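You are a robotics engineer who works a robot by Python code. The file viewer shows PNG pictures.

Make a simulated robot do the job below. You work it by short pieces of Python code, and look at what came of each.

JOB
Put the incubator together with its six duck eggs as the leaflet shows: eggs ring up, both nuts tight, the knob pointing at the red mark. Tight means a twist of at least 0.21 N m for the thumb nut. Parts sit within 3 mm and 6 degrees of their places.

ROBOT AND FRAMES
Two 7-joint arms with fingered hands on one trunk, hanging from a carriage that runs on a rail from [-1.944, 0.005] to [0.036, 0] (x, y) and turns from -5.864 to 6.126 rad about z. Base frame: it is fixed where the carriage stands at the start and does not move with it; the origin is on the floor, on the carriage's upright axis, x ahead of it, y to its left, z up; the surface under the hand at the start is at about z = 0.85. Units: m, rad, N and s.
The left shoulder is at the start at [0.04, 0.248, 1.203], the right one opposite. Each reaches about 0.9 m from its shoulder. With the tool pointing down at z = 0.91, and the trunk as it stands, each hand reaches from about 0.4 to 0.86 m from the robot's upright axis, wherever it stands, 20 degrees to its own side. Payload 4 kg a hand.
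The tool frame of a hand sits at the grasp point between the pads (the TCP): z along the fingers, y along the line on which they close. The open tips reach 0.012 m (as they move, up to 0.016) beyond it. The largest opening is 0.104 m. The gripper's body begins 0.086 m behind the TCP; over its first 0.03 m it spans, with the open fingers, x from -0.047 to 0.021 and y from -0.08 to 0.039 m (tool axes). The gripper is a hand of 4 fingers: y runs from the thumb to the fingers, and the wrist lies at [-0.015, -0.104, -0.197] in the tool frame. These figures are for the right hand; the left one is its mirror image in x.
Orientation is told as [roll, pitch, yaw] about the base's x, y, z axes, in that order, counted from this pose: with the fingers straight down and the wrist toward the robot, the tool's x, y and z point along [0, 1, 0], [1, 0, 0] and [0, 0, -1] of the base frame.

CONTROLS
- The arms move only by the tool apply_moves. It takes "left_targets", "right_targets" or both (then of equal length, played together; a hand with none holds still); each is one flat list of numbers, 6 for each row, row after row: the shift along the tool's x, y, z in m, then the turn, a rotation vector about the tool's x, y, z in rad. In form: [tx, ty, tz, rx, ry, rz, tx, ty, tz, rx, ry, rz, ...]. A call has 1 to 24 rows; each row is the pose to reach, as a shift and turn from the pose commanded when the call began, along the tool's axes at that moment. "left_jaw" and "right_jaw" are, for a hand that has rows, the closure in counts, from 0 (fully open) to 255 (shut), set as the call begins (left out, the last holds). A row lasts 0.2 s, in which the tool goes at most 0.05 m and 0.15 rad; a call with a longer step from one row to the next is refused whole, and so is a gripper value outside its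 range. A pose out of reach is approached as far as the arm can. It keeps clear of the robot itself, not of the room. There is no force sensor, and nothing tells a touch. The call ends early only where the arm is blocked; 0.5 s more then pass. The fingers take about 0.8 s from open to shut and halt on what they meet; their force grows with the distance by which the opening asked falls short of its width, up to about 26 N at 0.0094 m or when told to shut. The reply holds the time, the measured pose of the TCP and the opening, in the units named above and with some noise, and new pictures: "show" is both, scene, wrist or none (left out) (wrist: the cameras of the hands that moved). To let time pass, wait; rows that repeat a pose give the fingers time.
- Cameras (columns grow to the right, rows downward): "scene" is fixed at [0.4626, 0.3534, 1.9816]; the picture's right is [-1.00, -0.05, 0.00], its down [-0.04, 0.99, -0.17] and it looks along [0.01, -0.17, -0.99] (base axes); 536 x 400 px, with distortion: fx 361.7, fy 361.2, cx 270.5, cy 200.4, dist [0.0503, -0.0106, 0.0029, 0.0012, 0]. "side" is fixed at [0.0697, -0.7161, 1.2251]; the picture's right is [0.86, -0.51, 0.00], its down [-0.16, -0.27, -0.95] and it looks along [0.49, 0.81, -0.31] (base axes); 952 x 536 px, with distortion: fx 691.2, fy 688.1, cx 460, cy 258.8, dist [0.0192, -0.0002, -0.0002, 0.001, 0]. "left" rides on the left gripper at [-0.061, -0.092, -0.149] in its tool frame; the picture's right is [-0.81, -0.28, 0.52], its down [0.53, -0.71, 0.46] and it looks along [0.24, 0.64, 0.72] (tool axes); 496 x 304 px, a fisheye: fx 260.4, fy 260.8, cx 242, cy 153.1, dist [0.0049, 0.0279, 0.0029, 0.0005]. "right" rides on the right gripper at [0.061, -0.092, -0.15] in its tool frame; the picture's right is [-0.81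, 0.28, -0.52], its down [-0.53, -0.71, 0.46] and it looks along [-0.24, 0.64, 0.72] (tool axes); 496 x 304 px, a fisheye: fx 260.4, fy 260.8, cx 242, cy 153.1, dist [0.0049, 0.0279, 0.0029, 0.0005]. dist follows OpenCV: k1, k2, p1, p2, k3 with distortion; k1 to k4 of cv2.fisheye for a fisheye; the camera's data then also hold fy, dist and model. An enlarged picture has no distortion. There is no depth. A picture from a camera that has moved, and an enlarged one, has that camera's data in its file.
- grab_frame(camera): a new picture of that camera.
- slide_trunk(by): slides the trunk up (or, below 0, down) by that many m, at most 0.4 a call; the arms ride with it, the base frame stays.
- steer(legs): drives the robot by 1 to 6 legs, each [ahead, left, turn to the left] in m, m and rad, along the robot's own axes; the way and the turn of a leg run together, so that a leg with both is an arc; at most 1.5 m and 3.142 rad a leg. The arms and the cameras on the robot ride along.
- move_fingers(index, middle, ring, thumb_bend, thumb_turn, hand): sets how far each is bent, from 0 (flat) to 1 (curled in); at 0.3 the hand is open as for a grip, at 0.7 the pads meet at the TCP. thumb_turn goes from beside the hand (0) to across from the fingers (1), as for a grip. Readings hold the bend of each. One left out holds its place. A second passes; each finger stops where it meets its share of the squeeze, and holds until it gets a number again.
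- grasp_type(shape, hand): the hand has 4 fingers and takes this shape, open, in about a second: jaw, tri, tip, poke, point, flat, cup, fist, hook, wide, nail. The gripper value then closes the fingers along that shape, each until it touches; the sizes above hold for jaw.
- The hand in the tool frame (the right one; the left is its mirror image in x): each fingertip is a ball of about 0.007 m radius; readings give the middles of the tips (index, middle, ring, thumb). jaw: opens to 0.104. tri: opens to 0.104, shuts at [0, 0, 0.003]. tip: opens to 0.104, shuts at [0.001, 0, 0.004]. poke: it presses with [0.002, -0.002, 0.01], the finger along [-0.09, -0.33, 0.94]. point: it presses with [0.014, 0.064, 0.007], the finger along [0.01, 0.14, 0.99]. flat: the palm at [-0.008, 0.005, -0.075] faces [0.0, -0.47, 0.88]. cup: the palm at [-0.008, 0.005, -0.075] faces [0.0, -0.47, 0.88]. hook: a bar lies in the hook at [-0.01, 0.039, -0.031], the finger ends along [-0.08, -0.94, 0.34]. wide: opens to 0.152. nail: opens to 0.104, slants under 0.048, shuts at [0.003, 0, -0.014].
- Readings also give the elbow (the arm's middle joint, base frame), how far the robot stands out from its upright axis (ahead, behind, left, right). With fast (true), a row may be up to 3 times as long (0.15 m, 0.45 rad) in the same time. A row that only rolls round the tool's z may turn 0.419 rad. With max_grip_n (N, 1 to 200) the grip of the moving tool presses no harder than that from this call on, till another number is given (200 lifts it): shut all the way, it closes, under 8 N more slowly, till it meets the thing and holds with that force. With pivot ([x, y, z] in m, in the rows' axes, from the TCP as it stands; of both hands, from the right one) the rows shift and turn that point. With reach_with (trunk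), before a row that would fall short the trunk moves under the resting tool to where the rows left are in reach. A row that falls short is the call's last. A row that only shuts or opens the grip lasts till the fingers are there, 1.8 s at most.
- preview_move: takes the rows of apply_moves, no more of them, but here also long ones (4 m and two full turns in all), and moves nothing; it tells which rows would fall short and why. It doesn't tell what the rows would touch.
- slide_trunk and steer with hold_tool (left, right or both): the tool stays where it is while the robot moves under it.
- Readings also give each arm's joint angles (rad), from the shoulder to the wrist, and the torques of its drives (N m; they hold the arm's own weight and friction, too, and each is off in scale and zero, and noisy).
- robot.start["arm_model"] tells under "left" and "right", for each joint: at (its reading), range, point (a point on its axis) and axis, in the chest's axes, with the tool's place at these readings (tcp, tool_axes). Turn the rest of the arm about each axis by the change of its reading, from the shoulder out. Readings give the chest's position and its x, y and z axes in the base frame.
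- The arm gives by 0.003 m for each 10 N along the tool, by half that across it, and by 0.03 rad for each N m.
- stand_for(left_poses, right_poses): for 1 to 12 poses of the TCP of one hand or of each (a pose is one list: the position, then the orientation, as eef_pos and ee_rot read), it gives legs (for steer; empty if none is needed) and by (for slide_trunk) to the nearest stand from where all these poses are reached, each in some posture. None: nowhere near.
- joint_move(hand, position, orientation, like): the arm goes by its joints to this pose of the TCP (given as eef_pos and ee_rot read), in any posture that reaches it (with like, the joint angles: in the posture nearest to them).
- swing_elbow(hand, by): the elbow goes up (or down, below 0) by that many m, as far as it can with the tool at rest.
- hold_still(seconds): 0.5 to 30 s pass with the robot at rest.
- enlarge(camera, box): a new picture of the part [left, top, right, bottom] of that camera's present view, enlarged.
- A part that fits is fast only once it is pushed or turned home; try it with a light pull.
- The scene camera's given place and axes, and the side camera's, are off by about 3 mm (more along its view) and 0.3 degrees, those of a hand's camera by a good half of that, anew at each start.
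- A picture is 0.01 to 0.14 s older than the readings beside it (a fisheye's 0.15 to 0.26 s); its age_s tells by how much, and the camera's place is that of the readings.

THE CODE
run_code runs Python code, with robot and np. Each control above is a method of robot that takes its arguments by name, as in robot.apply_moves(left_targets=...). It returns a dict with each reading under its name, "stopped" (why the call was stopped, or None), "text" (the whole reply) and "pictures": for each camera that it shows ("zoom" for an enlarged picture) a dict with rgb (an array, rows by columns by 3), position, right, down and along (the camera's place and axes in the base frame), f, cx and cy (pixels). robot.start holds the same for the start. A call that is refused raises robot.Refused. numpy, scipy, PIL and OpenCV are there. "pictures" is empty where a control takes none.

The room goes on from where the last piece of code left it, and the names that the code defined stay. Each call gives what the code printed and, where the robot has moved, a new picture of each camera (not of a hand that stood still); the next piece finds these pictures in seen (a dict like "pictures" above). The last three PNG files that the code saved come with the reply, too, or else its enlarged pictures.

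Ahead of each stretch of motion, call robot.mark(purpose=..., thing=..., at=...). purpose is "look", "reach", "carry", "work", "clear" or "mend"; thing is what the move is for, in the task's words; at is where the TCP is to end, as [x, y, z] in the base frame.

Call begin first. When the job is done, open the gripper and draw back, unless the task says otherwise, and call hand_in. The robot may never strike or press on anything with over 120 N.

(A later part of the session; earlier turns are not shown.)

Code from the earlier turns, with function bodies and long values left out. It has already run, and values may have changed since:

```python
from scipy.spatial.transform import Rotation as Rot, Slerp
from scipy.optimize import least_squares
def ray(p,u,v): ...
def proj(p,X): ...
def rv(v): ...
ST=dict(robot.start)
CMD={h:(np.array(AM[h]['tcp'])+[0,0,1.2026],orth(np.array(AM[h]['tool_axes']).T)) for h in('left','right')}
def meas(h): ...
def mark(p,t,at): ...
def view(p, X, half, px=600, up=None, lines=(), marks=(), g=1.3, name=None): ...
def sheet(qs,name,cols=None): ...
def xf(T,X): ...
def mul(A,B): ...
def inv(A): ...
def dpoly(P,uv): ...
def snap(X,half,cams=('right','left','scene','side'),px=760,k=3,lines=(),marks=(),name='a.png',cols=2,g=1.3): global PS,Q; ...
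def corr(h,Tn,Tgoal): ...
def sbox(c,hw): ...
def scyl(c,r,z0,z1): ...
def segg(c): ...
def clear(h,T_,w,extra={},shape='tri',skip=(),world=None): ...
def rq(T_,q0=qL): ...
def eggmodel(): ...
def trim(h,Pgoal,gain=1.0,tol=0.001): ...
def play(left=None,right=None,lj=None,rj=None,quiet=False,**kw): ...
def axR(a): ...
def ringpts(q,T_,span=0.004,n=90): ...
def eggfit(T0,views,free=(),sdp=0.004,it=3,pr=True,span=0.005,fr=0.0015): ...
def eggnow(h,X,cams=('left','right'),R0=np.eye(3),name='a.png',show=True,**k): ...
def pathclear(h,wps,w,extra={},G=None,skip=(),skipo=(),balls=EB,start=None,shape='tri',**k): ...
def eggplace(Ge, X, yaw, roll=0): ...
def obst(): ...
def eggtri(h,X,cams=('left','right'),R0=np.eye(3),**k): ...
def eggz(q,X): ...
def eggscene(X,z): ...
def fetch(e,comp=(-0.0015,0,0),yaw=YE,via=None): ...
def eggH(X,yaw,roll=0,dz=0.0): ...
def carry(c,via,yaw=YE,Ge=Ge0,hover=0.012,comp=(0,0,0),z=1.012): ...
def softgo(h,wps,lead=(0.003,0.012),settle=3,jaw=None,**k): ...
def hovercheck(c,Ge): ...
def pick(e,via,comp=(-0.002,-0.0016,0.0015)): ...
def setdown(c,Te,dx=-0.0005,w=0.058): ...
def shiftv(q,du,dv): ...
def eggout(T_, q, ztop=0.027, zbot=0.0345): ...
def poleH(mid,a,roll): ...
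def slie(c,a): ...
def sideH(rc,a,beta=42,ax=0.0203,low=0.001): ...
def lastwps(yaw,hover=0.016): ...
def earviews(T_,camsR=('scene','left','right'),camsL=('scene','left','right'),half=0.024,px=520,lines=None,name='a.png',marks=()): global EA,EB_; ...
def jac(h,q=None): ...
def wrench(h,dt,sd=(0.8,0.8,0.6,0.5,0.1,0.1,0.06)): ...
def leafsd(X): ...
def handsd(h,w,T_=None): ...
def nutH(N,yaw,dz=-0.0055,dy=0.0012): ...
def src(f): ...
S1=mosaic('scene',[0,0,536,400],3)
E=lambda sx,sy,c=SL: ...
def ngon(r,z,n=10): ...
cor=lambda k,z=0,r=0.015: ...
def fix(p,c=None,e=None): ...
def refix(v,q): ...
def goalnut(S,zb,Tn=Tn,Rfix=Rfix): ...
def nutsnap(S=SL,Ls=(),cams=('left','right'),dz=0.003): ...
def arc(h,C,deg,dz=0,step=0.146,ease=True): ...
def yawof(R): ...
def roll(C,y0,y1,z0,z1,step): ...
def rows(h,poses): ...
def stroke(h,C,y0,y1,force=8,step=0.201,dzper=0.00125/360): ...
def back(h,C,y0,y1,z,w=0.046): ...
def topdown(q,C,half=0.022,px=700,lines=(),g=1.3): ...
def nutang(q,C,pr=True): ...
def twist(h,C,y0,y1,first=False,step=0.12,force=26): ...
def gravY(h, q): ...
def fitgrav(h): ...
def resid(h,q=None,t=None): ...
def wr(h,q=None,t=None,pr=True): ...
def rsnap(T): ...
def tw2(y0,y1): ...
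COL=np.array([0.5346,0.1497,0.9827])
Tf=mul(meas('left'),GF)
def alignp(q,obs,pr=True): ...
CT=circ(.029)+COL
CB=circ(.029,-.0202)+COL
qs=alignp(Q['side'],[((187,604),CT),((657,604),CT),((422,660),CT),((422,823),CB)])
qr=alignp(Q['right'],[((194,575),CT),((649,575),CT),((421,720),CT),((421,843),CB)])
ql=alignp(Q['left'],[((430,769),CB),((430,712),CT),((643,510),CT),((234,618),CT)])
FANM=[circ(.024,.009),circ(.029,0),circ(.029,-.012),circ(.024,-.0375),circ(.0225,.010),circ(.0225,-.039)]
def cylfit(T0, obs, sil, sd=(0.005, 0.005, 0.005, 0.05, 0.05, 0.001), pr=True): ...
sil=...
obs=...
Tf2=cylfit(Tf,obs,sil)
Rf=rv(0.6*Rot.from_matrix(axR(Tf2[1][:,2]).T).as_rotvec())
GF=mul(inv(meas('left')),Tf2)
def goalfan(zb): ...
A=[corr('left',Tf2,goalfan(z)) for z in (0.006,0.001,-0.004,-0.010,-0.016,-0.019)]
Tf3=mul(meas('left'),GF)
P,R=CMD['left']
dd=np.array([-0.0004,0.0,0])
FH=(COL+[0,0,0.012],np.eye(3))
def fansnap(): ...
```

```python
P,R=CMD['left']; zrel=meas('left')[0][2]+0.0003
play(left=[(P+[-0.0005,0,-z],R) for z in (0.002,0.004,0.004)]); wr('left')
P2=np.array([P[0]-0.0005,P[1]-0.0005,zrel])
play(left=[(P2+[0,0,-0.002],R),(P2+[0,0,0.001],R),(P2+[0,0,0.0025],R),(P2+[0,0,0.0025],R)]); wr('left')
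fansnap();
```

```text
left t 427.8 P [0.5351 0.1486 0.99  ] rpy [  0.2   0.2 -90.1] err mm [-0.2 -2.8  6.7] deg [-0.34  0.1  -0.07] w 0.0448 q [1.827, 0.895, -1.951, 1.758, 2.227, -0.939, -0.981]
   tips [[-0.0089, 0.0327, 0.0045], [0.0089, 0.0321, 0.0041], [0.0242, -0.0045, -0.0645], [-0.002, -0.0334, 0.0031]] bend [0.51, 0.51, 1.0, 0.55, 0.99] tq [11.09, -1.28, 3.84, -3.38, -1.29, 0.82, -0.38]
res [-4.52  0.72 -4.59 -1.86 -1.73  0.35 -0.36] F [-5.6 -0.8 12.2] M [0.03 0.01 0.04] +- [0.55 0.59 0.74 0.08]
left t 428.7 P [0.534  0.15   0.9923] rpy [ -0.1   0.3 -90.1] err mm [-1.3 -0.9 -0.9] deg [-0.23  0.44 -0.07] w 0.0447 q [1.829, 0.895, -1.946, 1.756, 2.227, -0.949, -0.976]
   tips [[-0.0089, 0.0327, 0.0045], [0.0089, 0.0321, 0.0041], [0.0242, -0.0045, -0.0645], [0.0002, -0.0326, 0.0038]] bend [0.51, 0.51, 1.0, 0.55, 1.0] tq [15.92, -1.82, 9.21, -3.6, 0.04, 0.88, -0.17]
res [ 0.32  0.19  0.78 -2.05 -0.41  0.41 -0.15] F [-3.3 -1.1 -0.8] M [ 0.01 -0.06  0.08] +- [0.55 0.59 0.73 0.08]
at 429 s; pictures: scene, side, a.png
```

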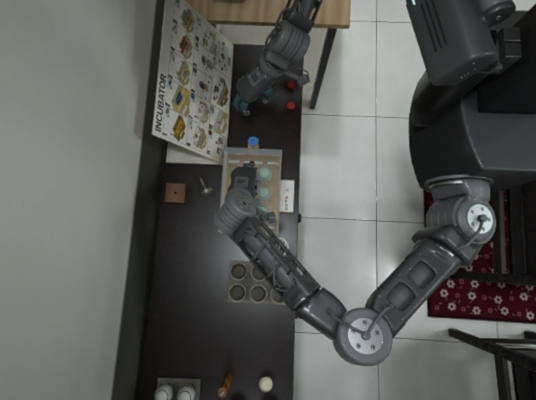

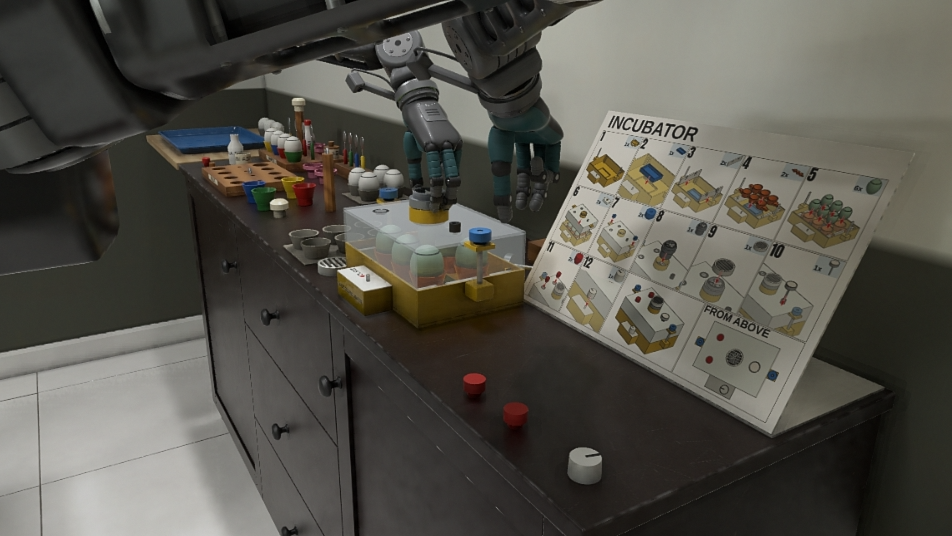

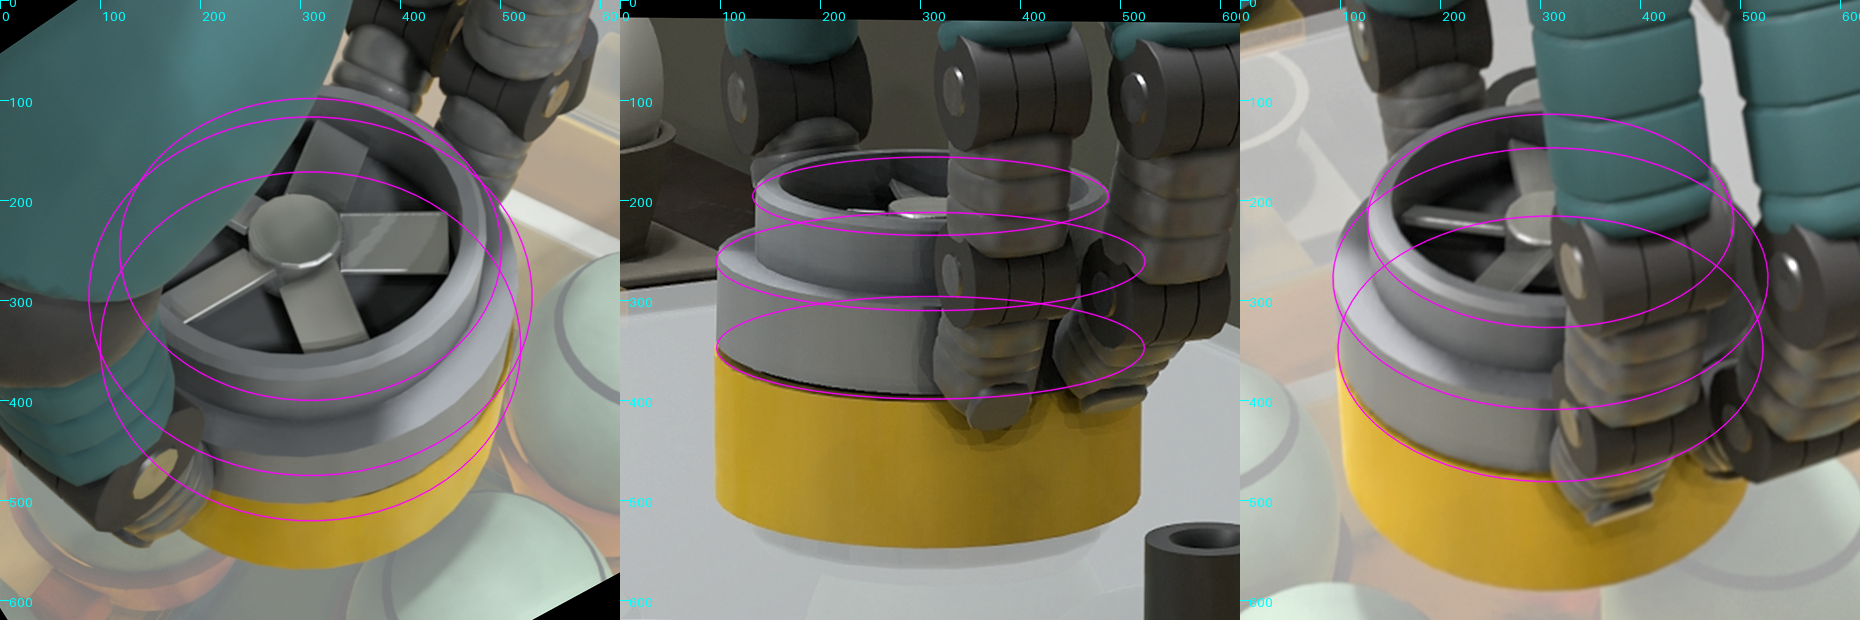

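```python
P,R=CMD['left']
P2=P+[-0.0016,-0.0005,0]
play(left=[(P2+[0,0,0.0015],R),(P2+[0,0,0.003],R),(P2+[0,0,0.003],R)]); wr('left')
snap(COL+[0,0,-0.003],0.036,cams=('side','right'),k=6,px=900,lines=[],cols=2);
```

```text
left t 429.6 P [0.5345 0.149  0.995 ] rpy [  0.    0.3 -90. ] err mm [ 0.8 -1.4 -1.2] deg [-0.23  0.33 -0.01] w 0.0445 q [1.834, 0.901, -1.943, 1.765, 2.224, -0.953, -0.967]
   tips [[-0.0093, 0.0313, 0.0043], [0.0089, 0.0321, 0.0041], [0.0242, -0.0045, -0.0645], [0.002, -0.0331, 0.0031]] bend [0.51, 0.51, 1.0, 0.58, 1.0] tq [15.79, -1.67, 9.18, -2.0, 0.4, 0.58, -0.04]
res [ 0.27  0.38  0.74 -0.43 -0.05  0.1  -0.02] F [-0.6 -0.5 -1.3] M [ 0.   -0.    0.01] +- [0.55 0.59 0.73 0.08]
at 430 s; pictures: scene, left, side, a.png
```

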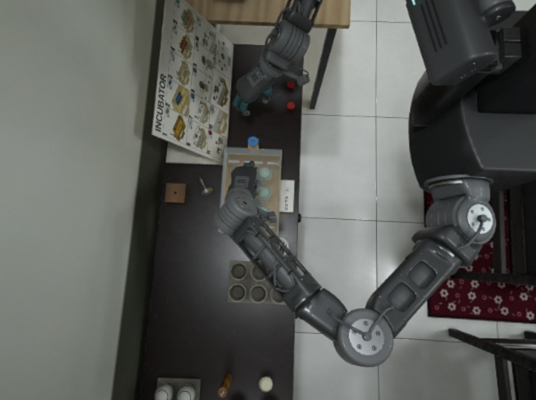

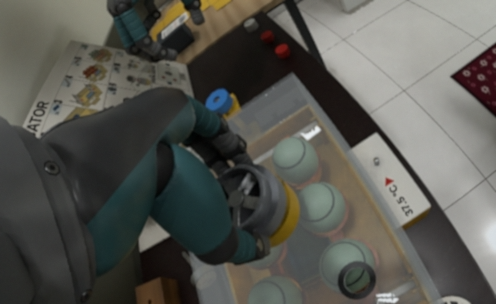

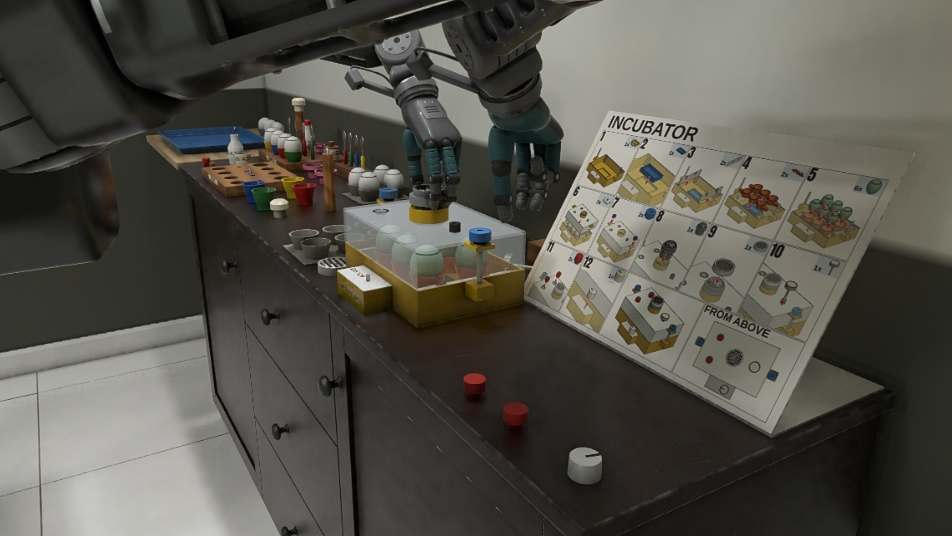

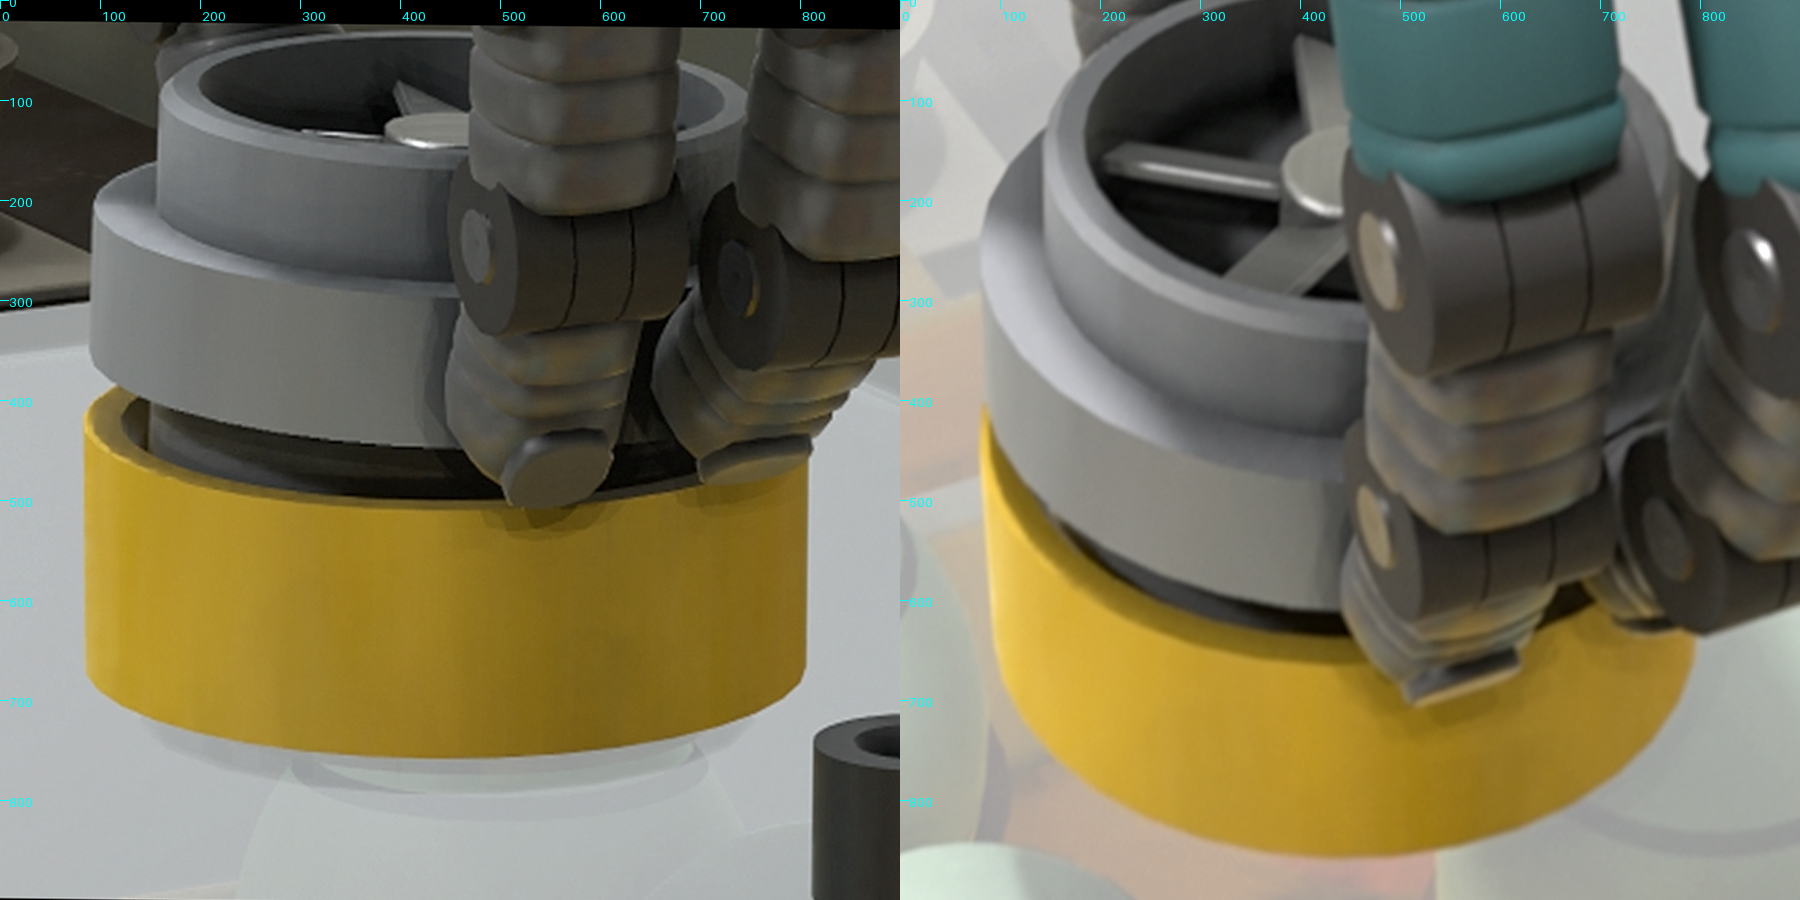

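```python
P,R=CMD['left']
mark('work','fan',P+[0,0,0.026])
play(left=[(P+[0,0,z],R) for z in (0.005,0.013,0.021,0.026,0.026,0.026)]); wr('left')
Tf=(COL+[0,0,0.012+0.0305],np.eye(3))
snap(COL+[0,0,0.018],0.045,cams=('left','side','right'),k=6,px=850,lines=[],cols=2);
```

```text
left t 430.9 P [0.5332 0.1508 1.0225] rpy [  0.    0.3 -90. ] err mm [-0.5  0.4  0.3] deg [-0.23  0.33 -0.01] w 0.0442 q [1.866, 0.909, -1.911, 1.766, 2.234, -1.002, -0.941]
   tips [[-0.0093, 0.0313, 0.0043], [0.0089, 0.0321, 0.0041], [0.0242, -0.0045, -0.0645], [0.001, -0.0329, 0.0034]] bend [0.51, 0.51, 1.0, 0.58, 1.0] tq [15.25, -2.07, 9.34, -1.55, 0.5, 0.55, 0.02]
res [-0.13  0.2   0.86  0.28  0.04  0.06  0.04] F [ 0.2  0.2 -1. ] M [-0.03  0.03 -0.03] +- [0.55 0.59 0.72 0.08]
at 431 s; pictures: scene, left, side, a.png
```

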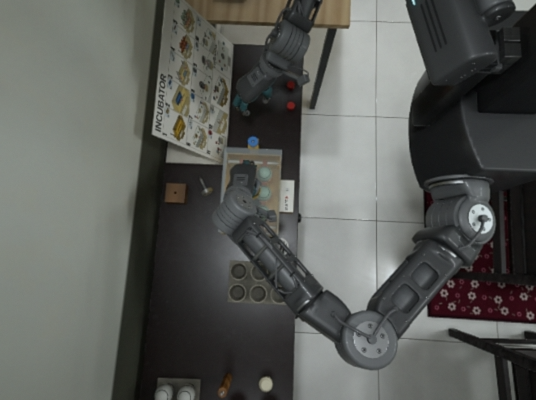

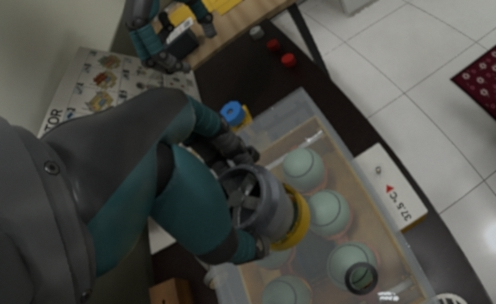

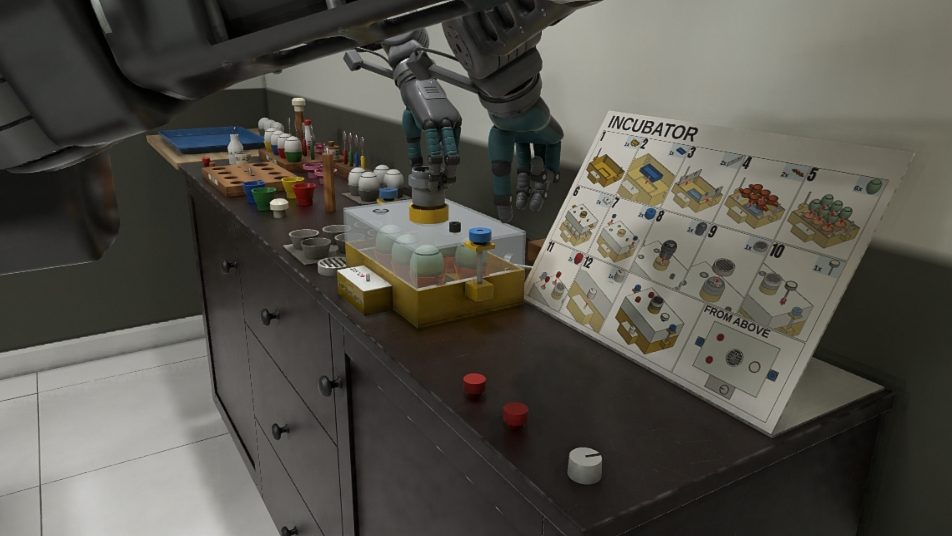

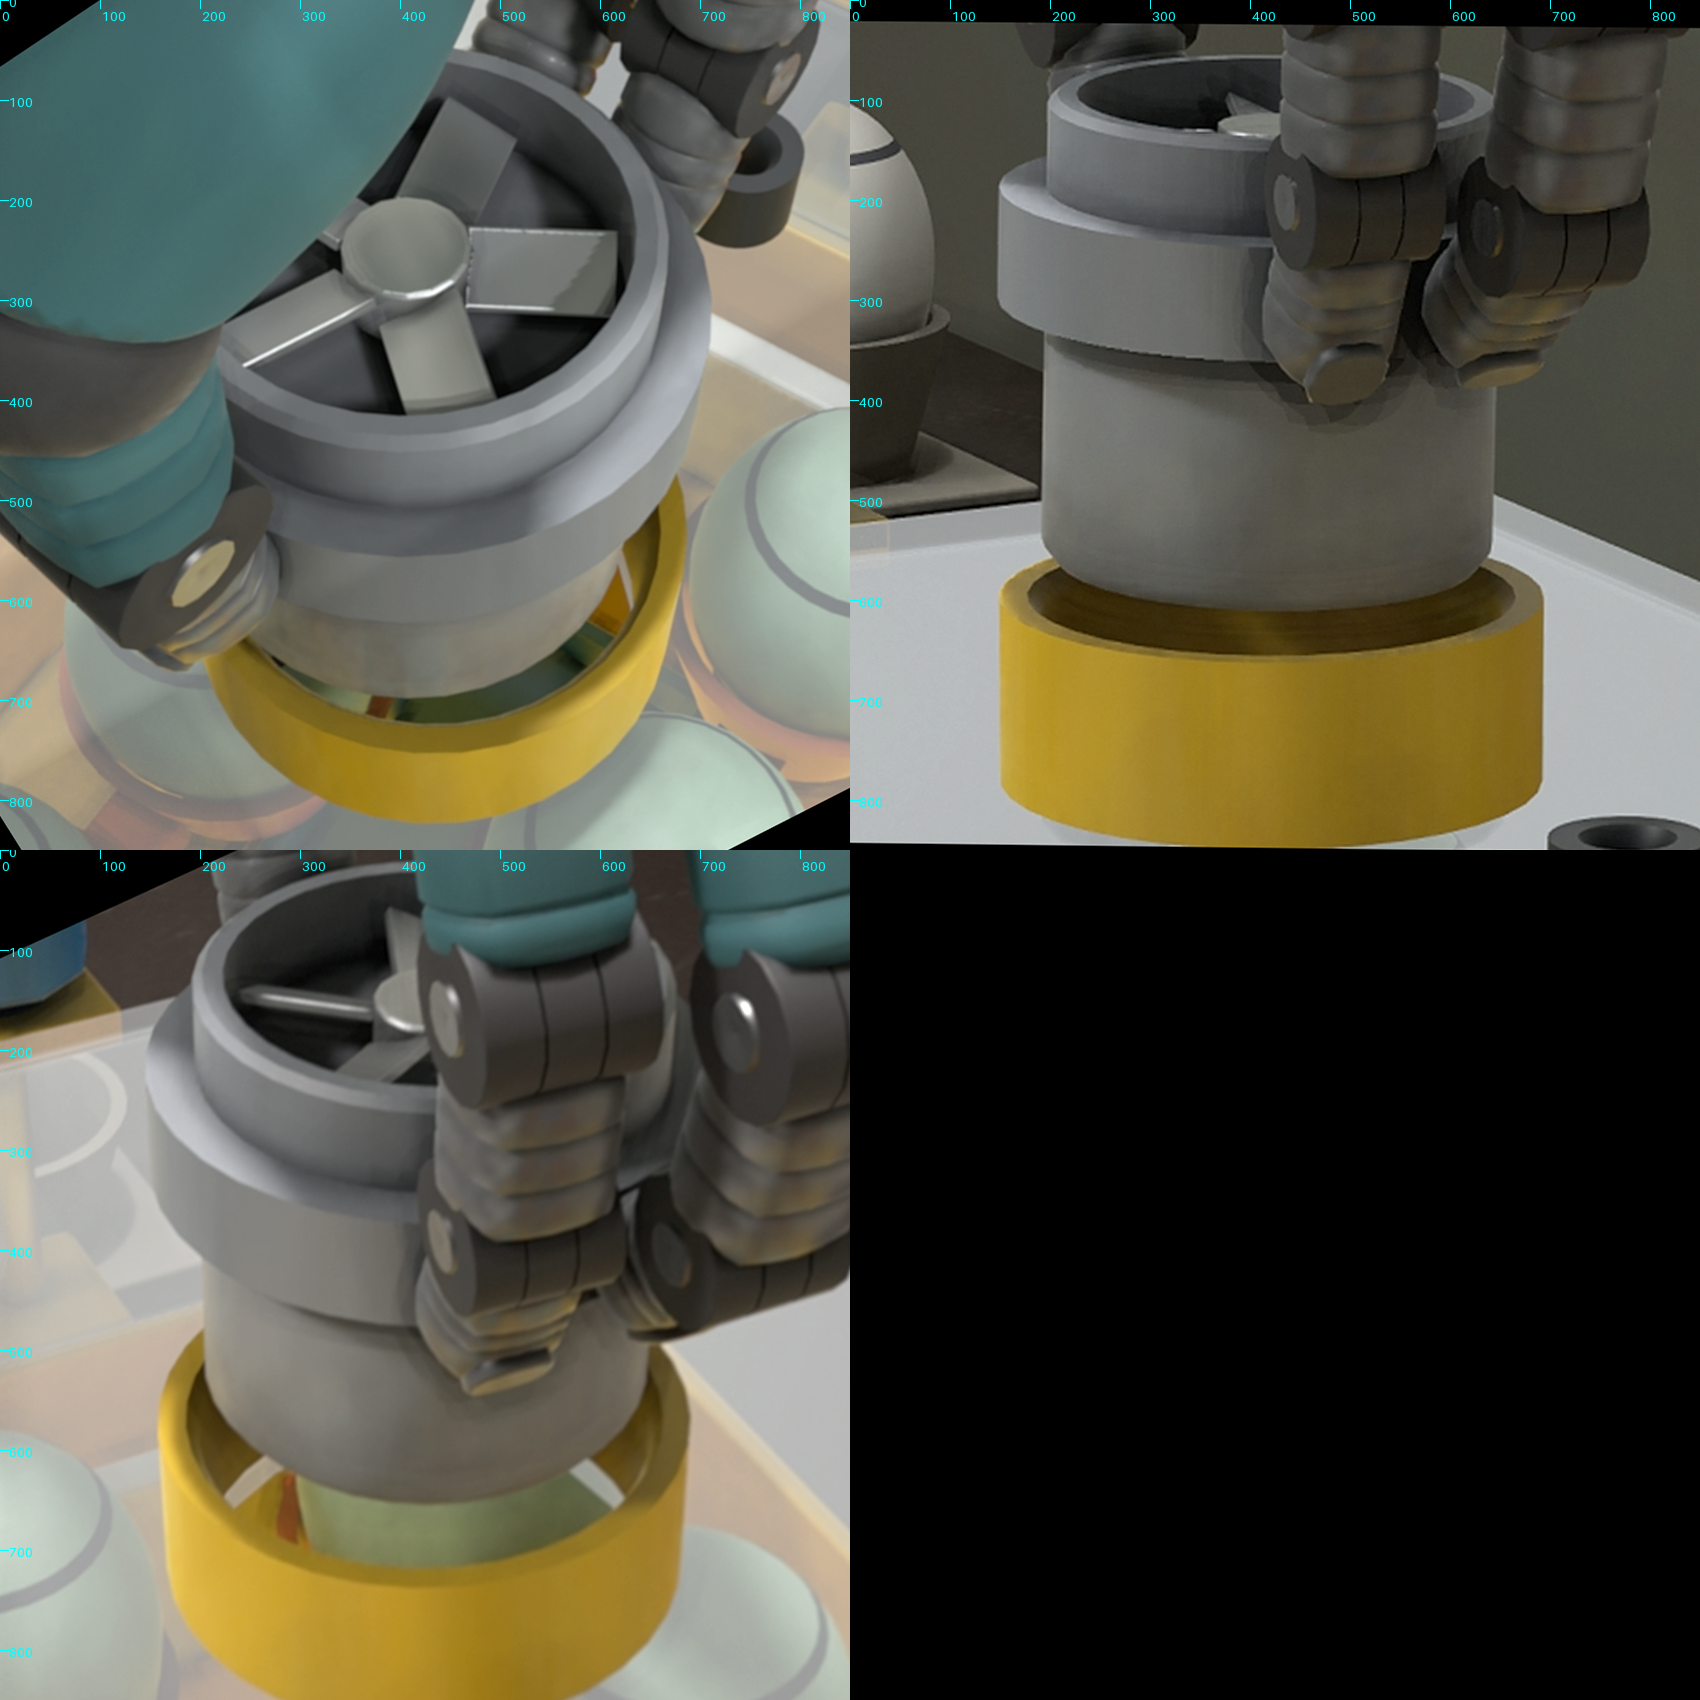

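```python
print(ST['time'],meas('left')[0])
qs=alignp(Q['side'],[((149,602),CT),((693,602),CT),((421,661),CT),((421,849),CB)])
qr=alignp(Q['right'],[((159,566),CT),((690,566),CT),((424,736),CT)])
ql=alignp(Q['left'],[((430,823),CB),((430,753),CT),((686,530),CT),((208,650),CT)])
sil=[(qs,(198,140),.024),(qs,(148,240),.029),(qs,(194,350),.024),(qs,(191.5,530),.024),(qs,(645,400),.024),(qs,(642,540),.024),(qr,(148,260),.029),(qr,(193,160),.024),(qr,(204,440),.024),(qr,(205,520),.024),(qr,(648,520),.024),(ql,(711,320),.029)]
obs=[(qs,(350,230),FANM[1]),(qs,(350,357),FANM[2]),(qs,(400,57),FANM[4]),(qs,(418,610),FANM[5]),(qr,(300,352),FANM[1]),(qr,(300,460),FANM[2]),(qr,(425,654),FANM[3]),(ql,(420,556),FANM[1]),(ql,(420,623),FANM[2]),(ql,(420,697),FANM[3])]
Tf2=cylfit(Tf,obs,sil)
print('bottom-collar',np.round((xf(Tf2,[0,0,-.039])-COL)*1000,1))
sheet([view(q_,COL+[0,0,0.018],0.045,640,lines=[xf(Tf2,m) for m in FANM[:4]]+[CT,CB]) for q_ in(ql,qs,qr)],'a.png')
```

```text
430.9 [0.5332 0.1508 1.0225]
side shift px [-4.1  3.6] res [ 0.5  0.6  0.1 -0.5]
right shift px [-0.5 -0.3] res [ 0.1  0.1 -0. ]
left shift px [2.8 4.4] res [-1.8  0.2  2.6  3.1]
fit [0.5362 0.1516 1.0257] axis [0.0238 0.0063 0.9997] res [-3.   0.3  1.7  2.4 -0.3  0.8  1.4  0.   0.3  0.5  0.6  1.3  1.2  1.3 -1.9 -1.7 -1.6 -1.  -2.2 -1.4  2.1  0. ]
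bottom-collar [0.7 1.6 4. ]
at 431 s; pictures: a.png
```

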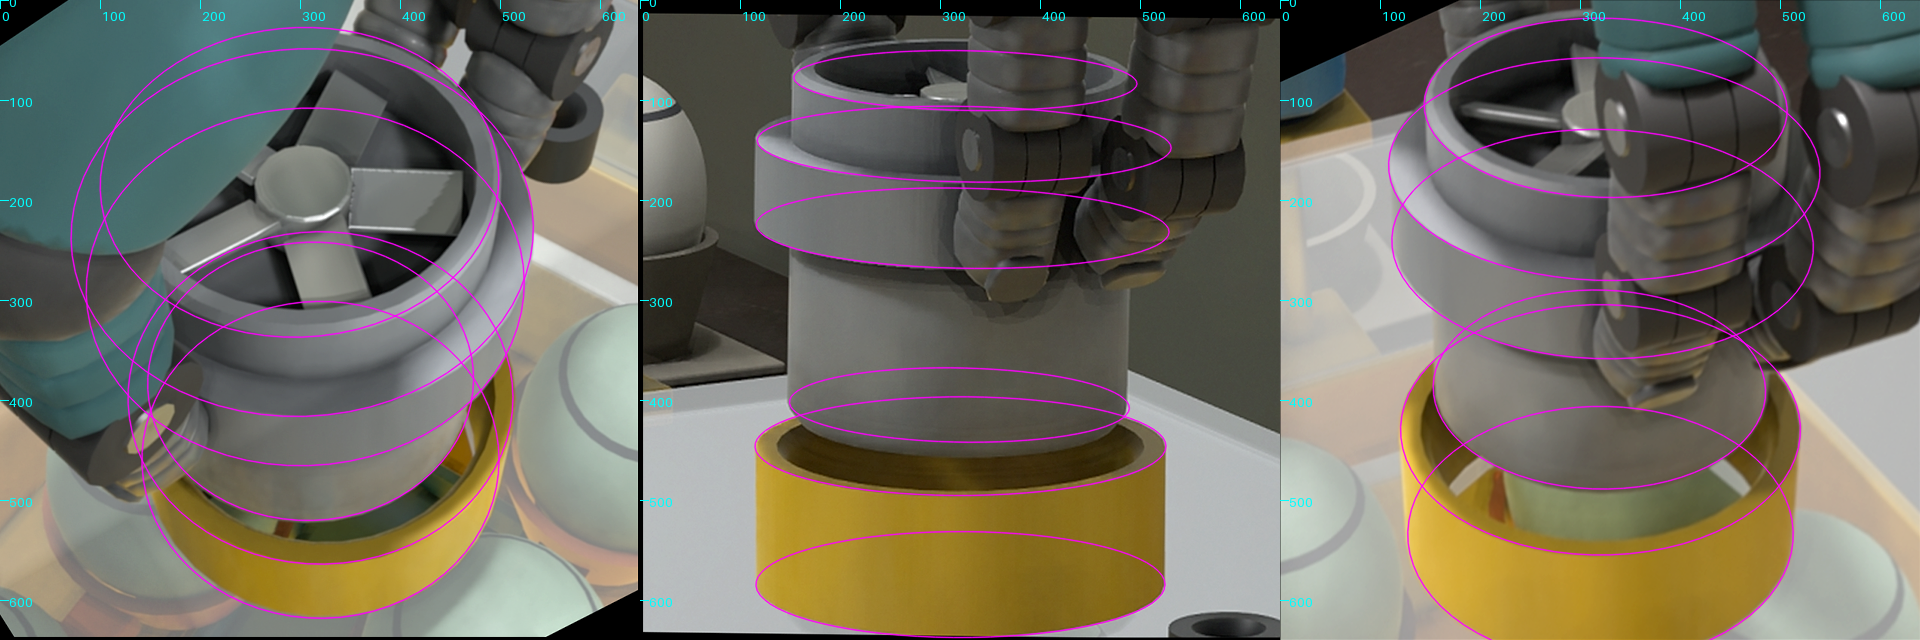

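```python
Rf=axR(Tf2[1][:,2]).T
def goalfan(zb): return (COL+[0,0.0012,0.039+zb],Rf@Tf2[1])
A=[corr('left',Tf2,goalfan(z)) for z in (0.002,-0.004,-0.011,-0.018,-0.023,-0.025)]
mark('work','fan',A[-1][0])
play(left=A+[A[-1]]); wr('left')
snap(COL+[0,0,-0.003],0.036,cams=('side','right'),k=6,px=900,lines=[],cols=2);
```

```text
move mm [-1.5 -0.7 -2. ] rpy [  1.7   0.9 -90. ]
move mm [-1.5 -0.7 -8. ] rpy [  1.7   0.9 -90. ]
move mm [ -1.5  -0.7 -15. ] rpy [  1.7   0.9 -90. ]
move mm [ -1.5  -0.7 -22. ] rpy [  1.7   0.9 -90. ]
move mm [ -1.5  -0.7 -27. ] rpy [  1.7   0.9 -90. ]
move mm [ -1.5  -0.7 -29. ] rpy [  1.7   0.9 -90. ]
left t 432.4 P [0.5325 0.149  0.9924] rpy [  1.7   1.  -90. ] err mm [ 0.3 -0.7 -0.8] deg [ 0.04  0.03 -0.03] w 0.0443 q [1.847, 0.908, -1.958, 1.791, 2.194, -0.925, -0.955]
   tips [[-0.0079, 0.0315, 0.0036], [0.0085, 0.0325, 0.0039], [0.0242, -0.0045, -0.0645], [-0.0002, -0.0329, 0.0033]] bend [0.51, 0.51, 1.0, 0.55, 1.0] tq [14.87, -2.07, 8.83, -1.21, 0.41, 0.34, -0.03]
res [-0.53  0.06  0.41  0.37  0.01 -0.16 -0.01] F [ 0.7 -0.2 -0.4] M [-0.02  0.02  0.05] +- [0.55 0.6  0.75 0.08]
at 432 s; pictures: scene, left, side, a.png
```

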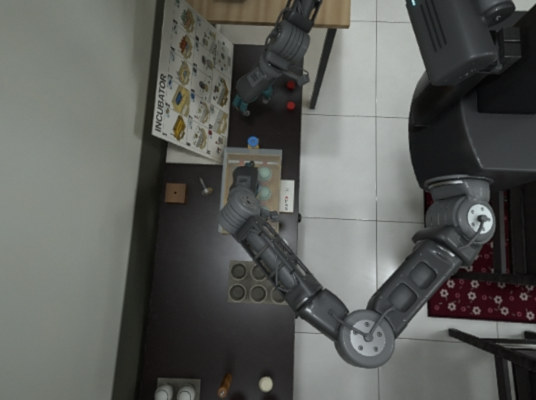

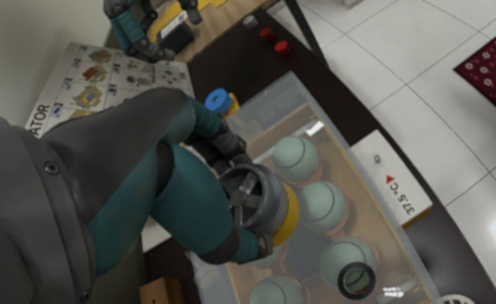

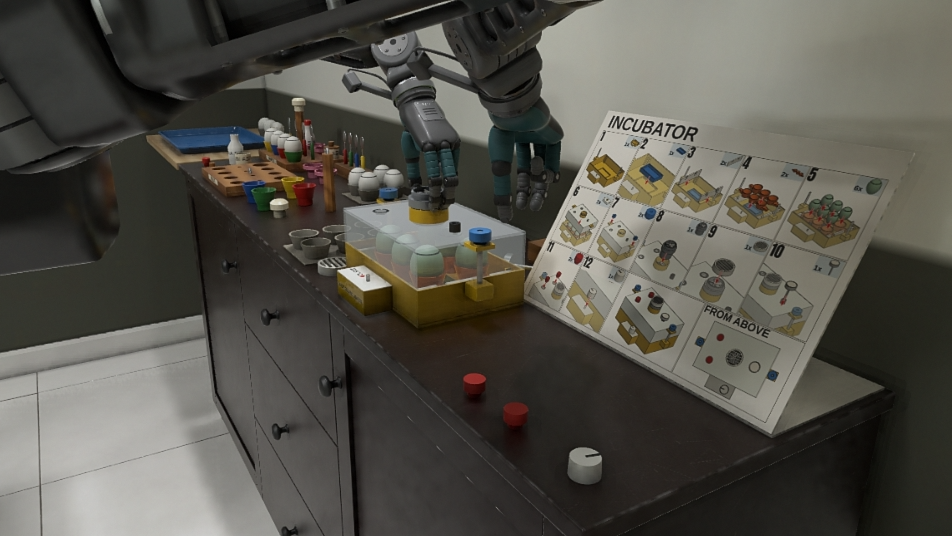

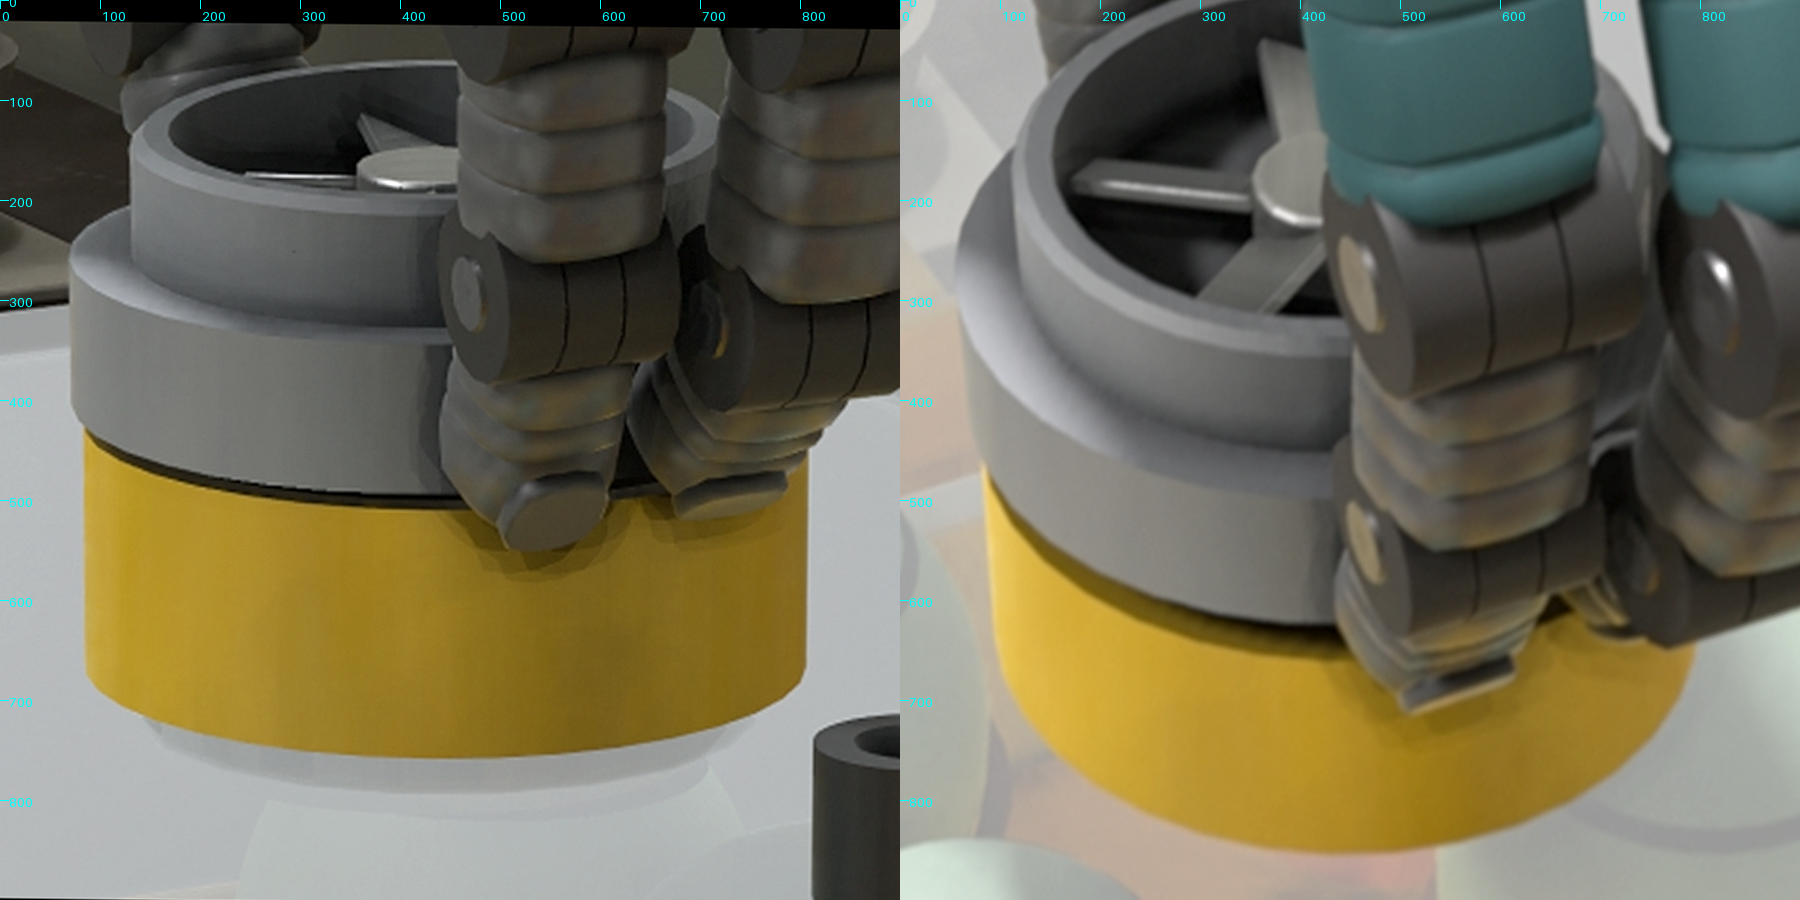

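```python
P,R=CMD['left']; P=P+[0.0011,-0.0003,0]
play(left=[(P+[0,0,-z],R) for z in (0.0005,0.003,0.006,0.009,0.011,0.011,0.011)]); wr('left')
snap(COL+[0,0,-0.003],0.036,cams=('side','right'),k=6,px=700,lines=[],cols=2); QA=dict(Q)
zrel=meas('left')[0][2]+0.0006; P2=np.array([P[0],P[1],zrel])
play(left=[(P2+[0,0,-0.004],R),(P2+[0,0,0.0],R),(P2+[0,0,0.003],R),(P2+[0,0,0.003],R)]); wr('left')
snap(COL+[0,0,-0.003],0.036,cams=('side','right'),k=6,px=700,lines=[],cols=2)
sheet(list(QA.values())+list(Q.values()),'a.png',2)
```

```text
left t 433.9 P [0.5343 0.148  0.9893] rpy [  1.9   0.6 -90. ] err mm [ 1.  -1.4  7.1] deg [-0.36 -0.2  -0.03] w 0.0446 q [1.833, 0.908, -1.951, 1.787, 2.19, -0.916, -0.963]
   tips [[-0.0079, 0.0315, 0.0036], [0.0078, 0.0313, 0.0024], [0.0242, -0.0045, -0.0645], [-0.0008, -0.0336, 0.0028]] bend [0.52, 0.52, 1.0, 0.55, 1.0] tq [9.17, -2.41, 2.22, -1.94, -0.97, -0.01, -0.18]
res [-6.28 -0.38 -6.22 -0.44 -1.37 -0.51 -0.17] F [-2.  -0.4 14.7] M [-0.01 -0.02 -0.02] +- [0.55 0.6  0.75 0.08]
left t 434.9 P [0.5332 0.1502 0.9918] rpy [  1.6   1.  -90. ] err mm [-0.1  0.8 -1.1] deg [0.1  0.09 0.03] w 0.0446 q [1.836, 0.906, -1.946, 1.785, 2.189, -0.93, -0.953]
   tips [[-0.0079, 0.0315, 0.0036], [0.0083, 0.0324, 0.0028], [0.0242, -0.0045, -0.0645], [-0.0008, -0.0336, 0.0028]] bend [0.52, 0.51, 1.0, 0.55, 1.0] tq [15.4, -2.39, 8.87, -1.89, 0.34, 0.46, -0.03]
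res [-0.04 -0.35  0.43 -0.35 -0.06 -0.04 -0.01] F [-0.2 -0.4 -0.6] M [-0.03 -0.02  0.03] +- [0.55 0.59 0.74 0.08]
at 435 s; pictures: scene, side, a.png
```

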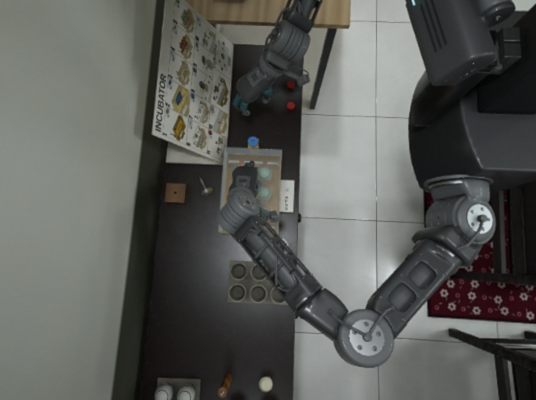

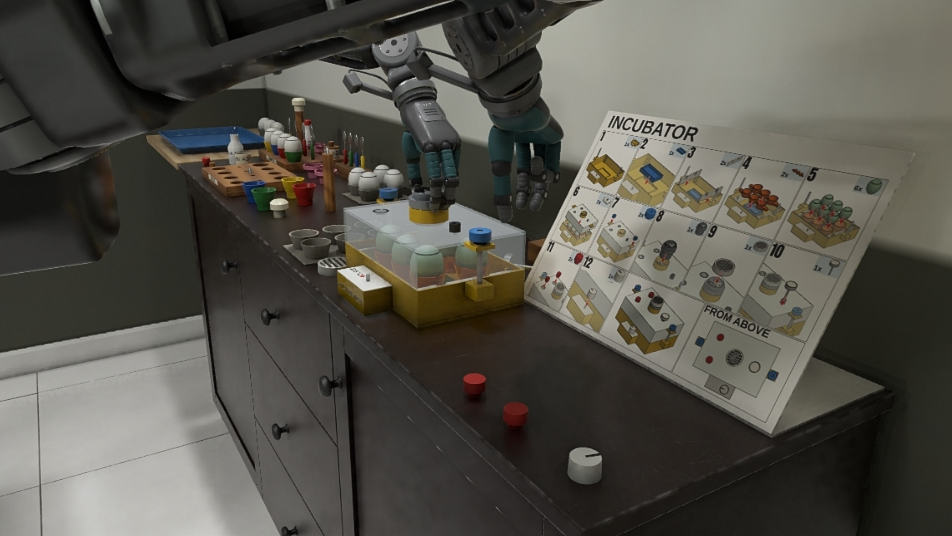

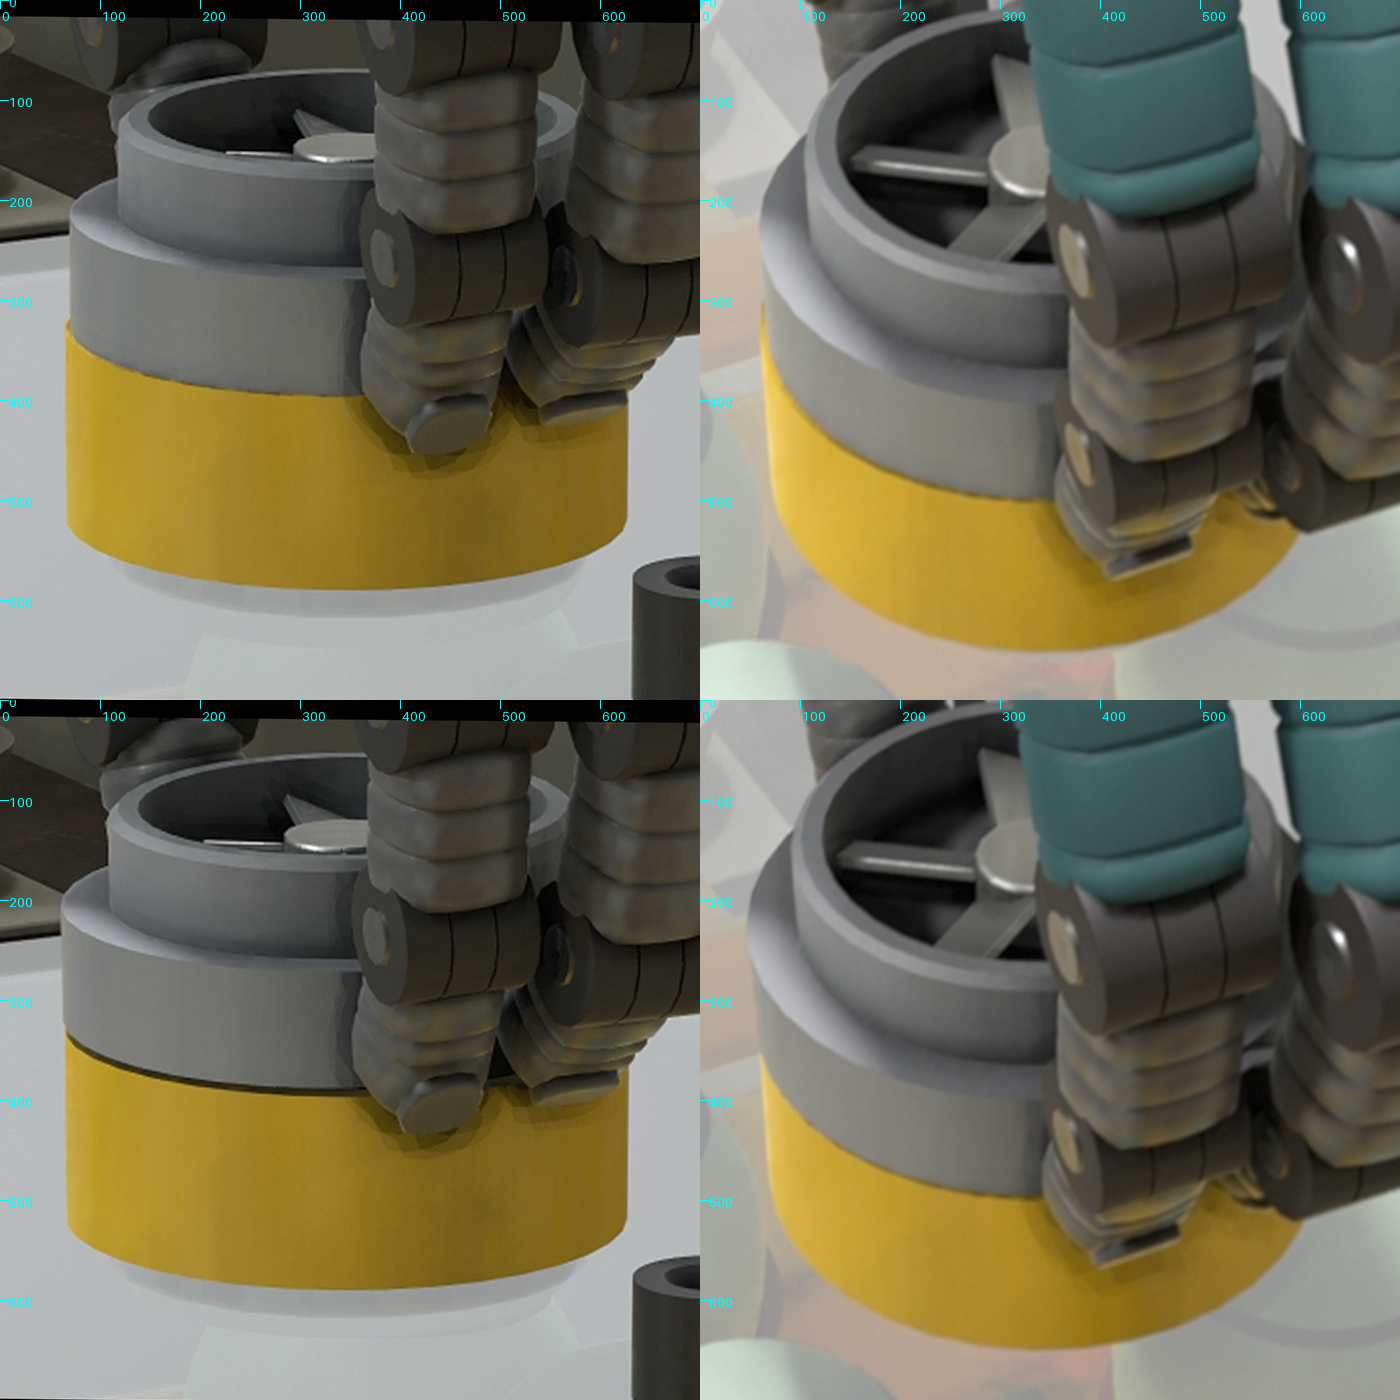

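```python
G0=np.array([0.444,0.308,0.86])
snap(G0,0.04,cams=('side','scene','right'),k=6,px=800,cols=2)
qS1=view(S1,G0,0.04,800); sheet([Q['side'],qS1,Q['scene'],Q['right']],'a.png',2); QG=dict(Q)
```

```text
at 435 s; pictures: a.png
```

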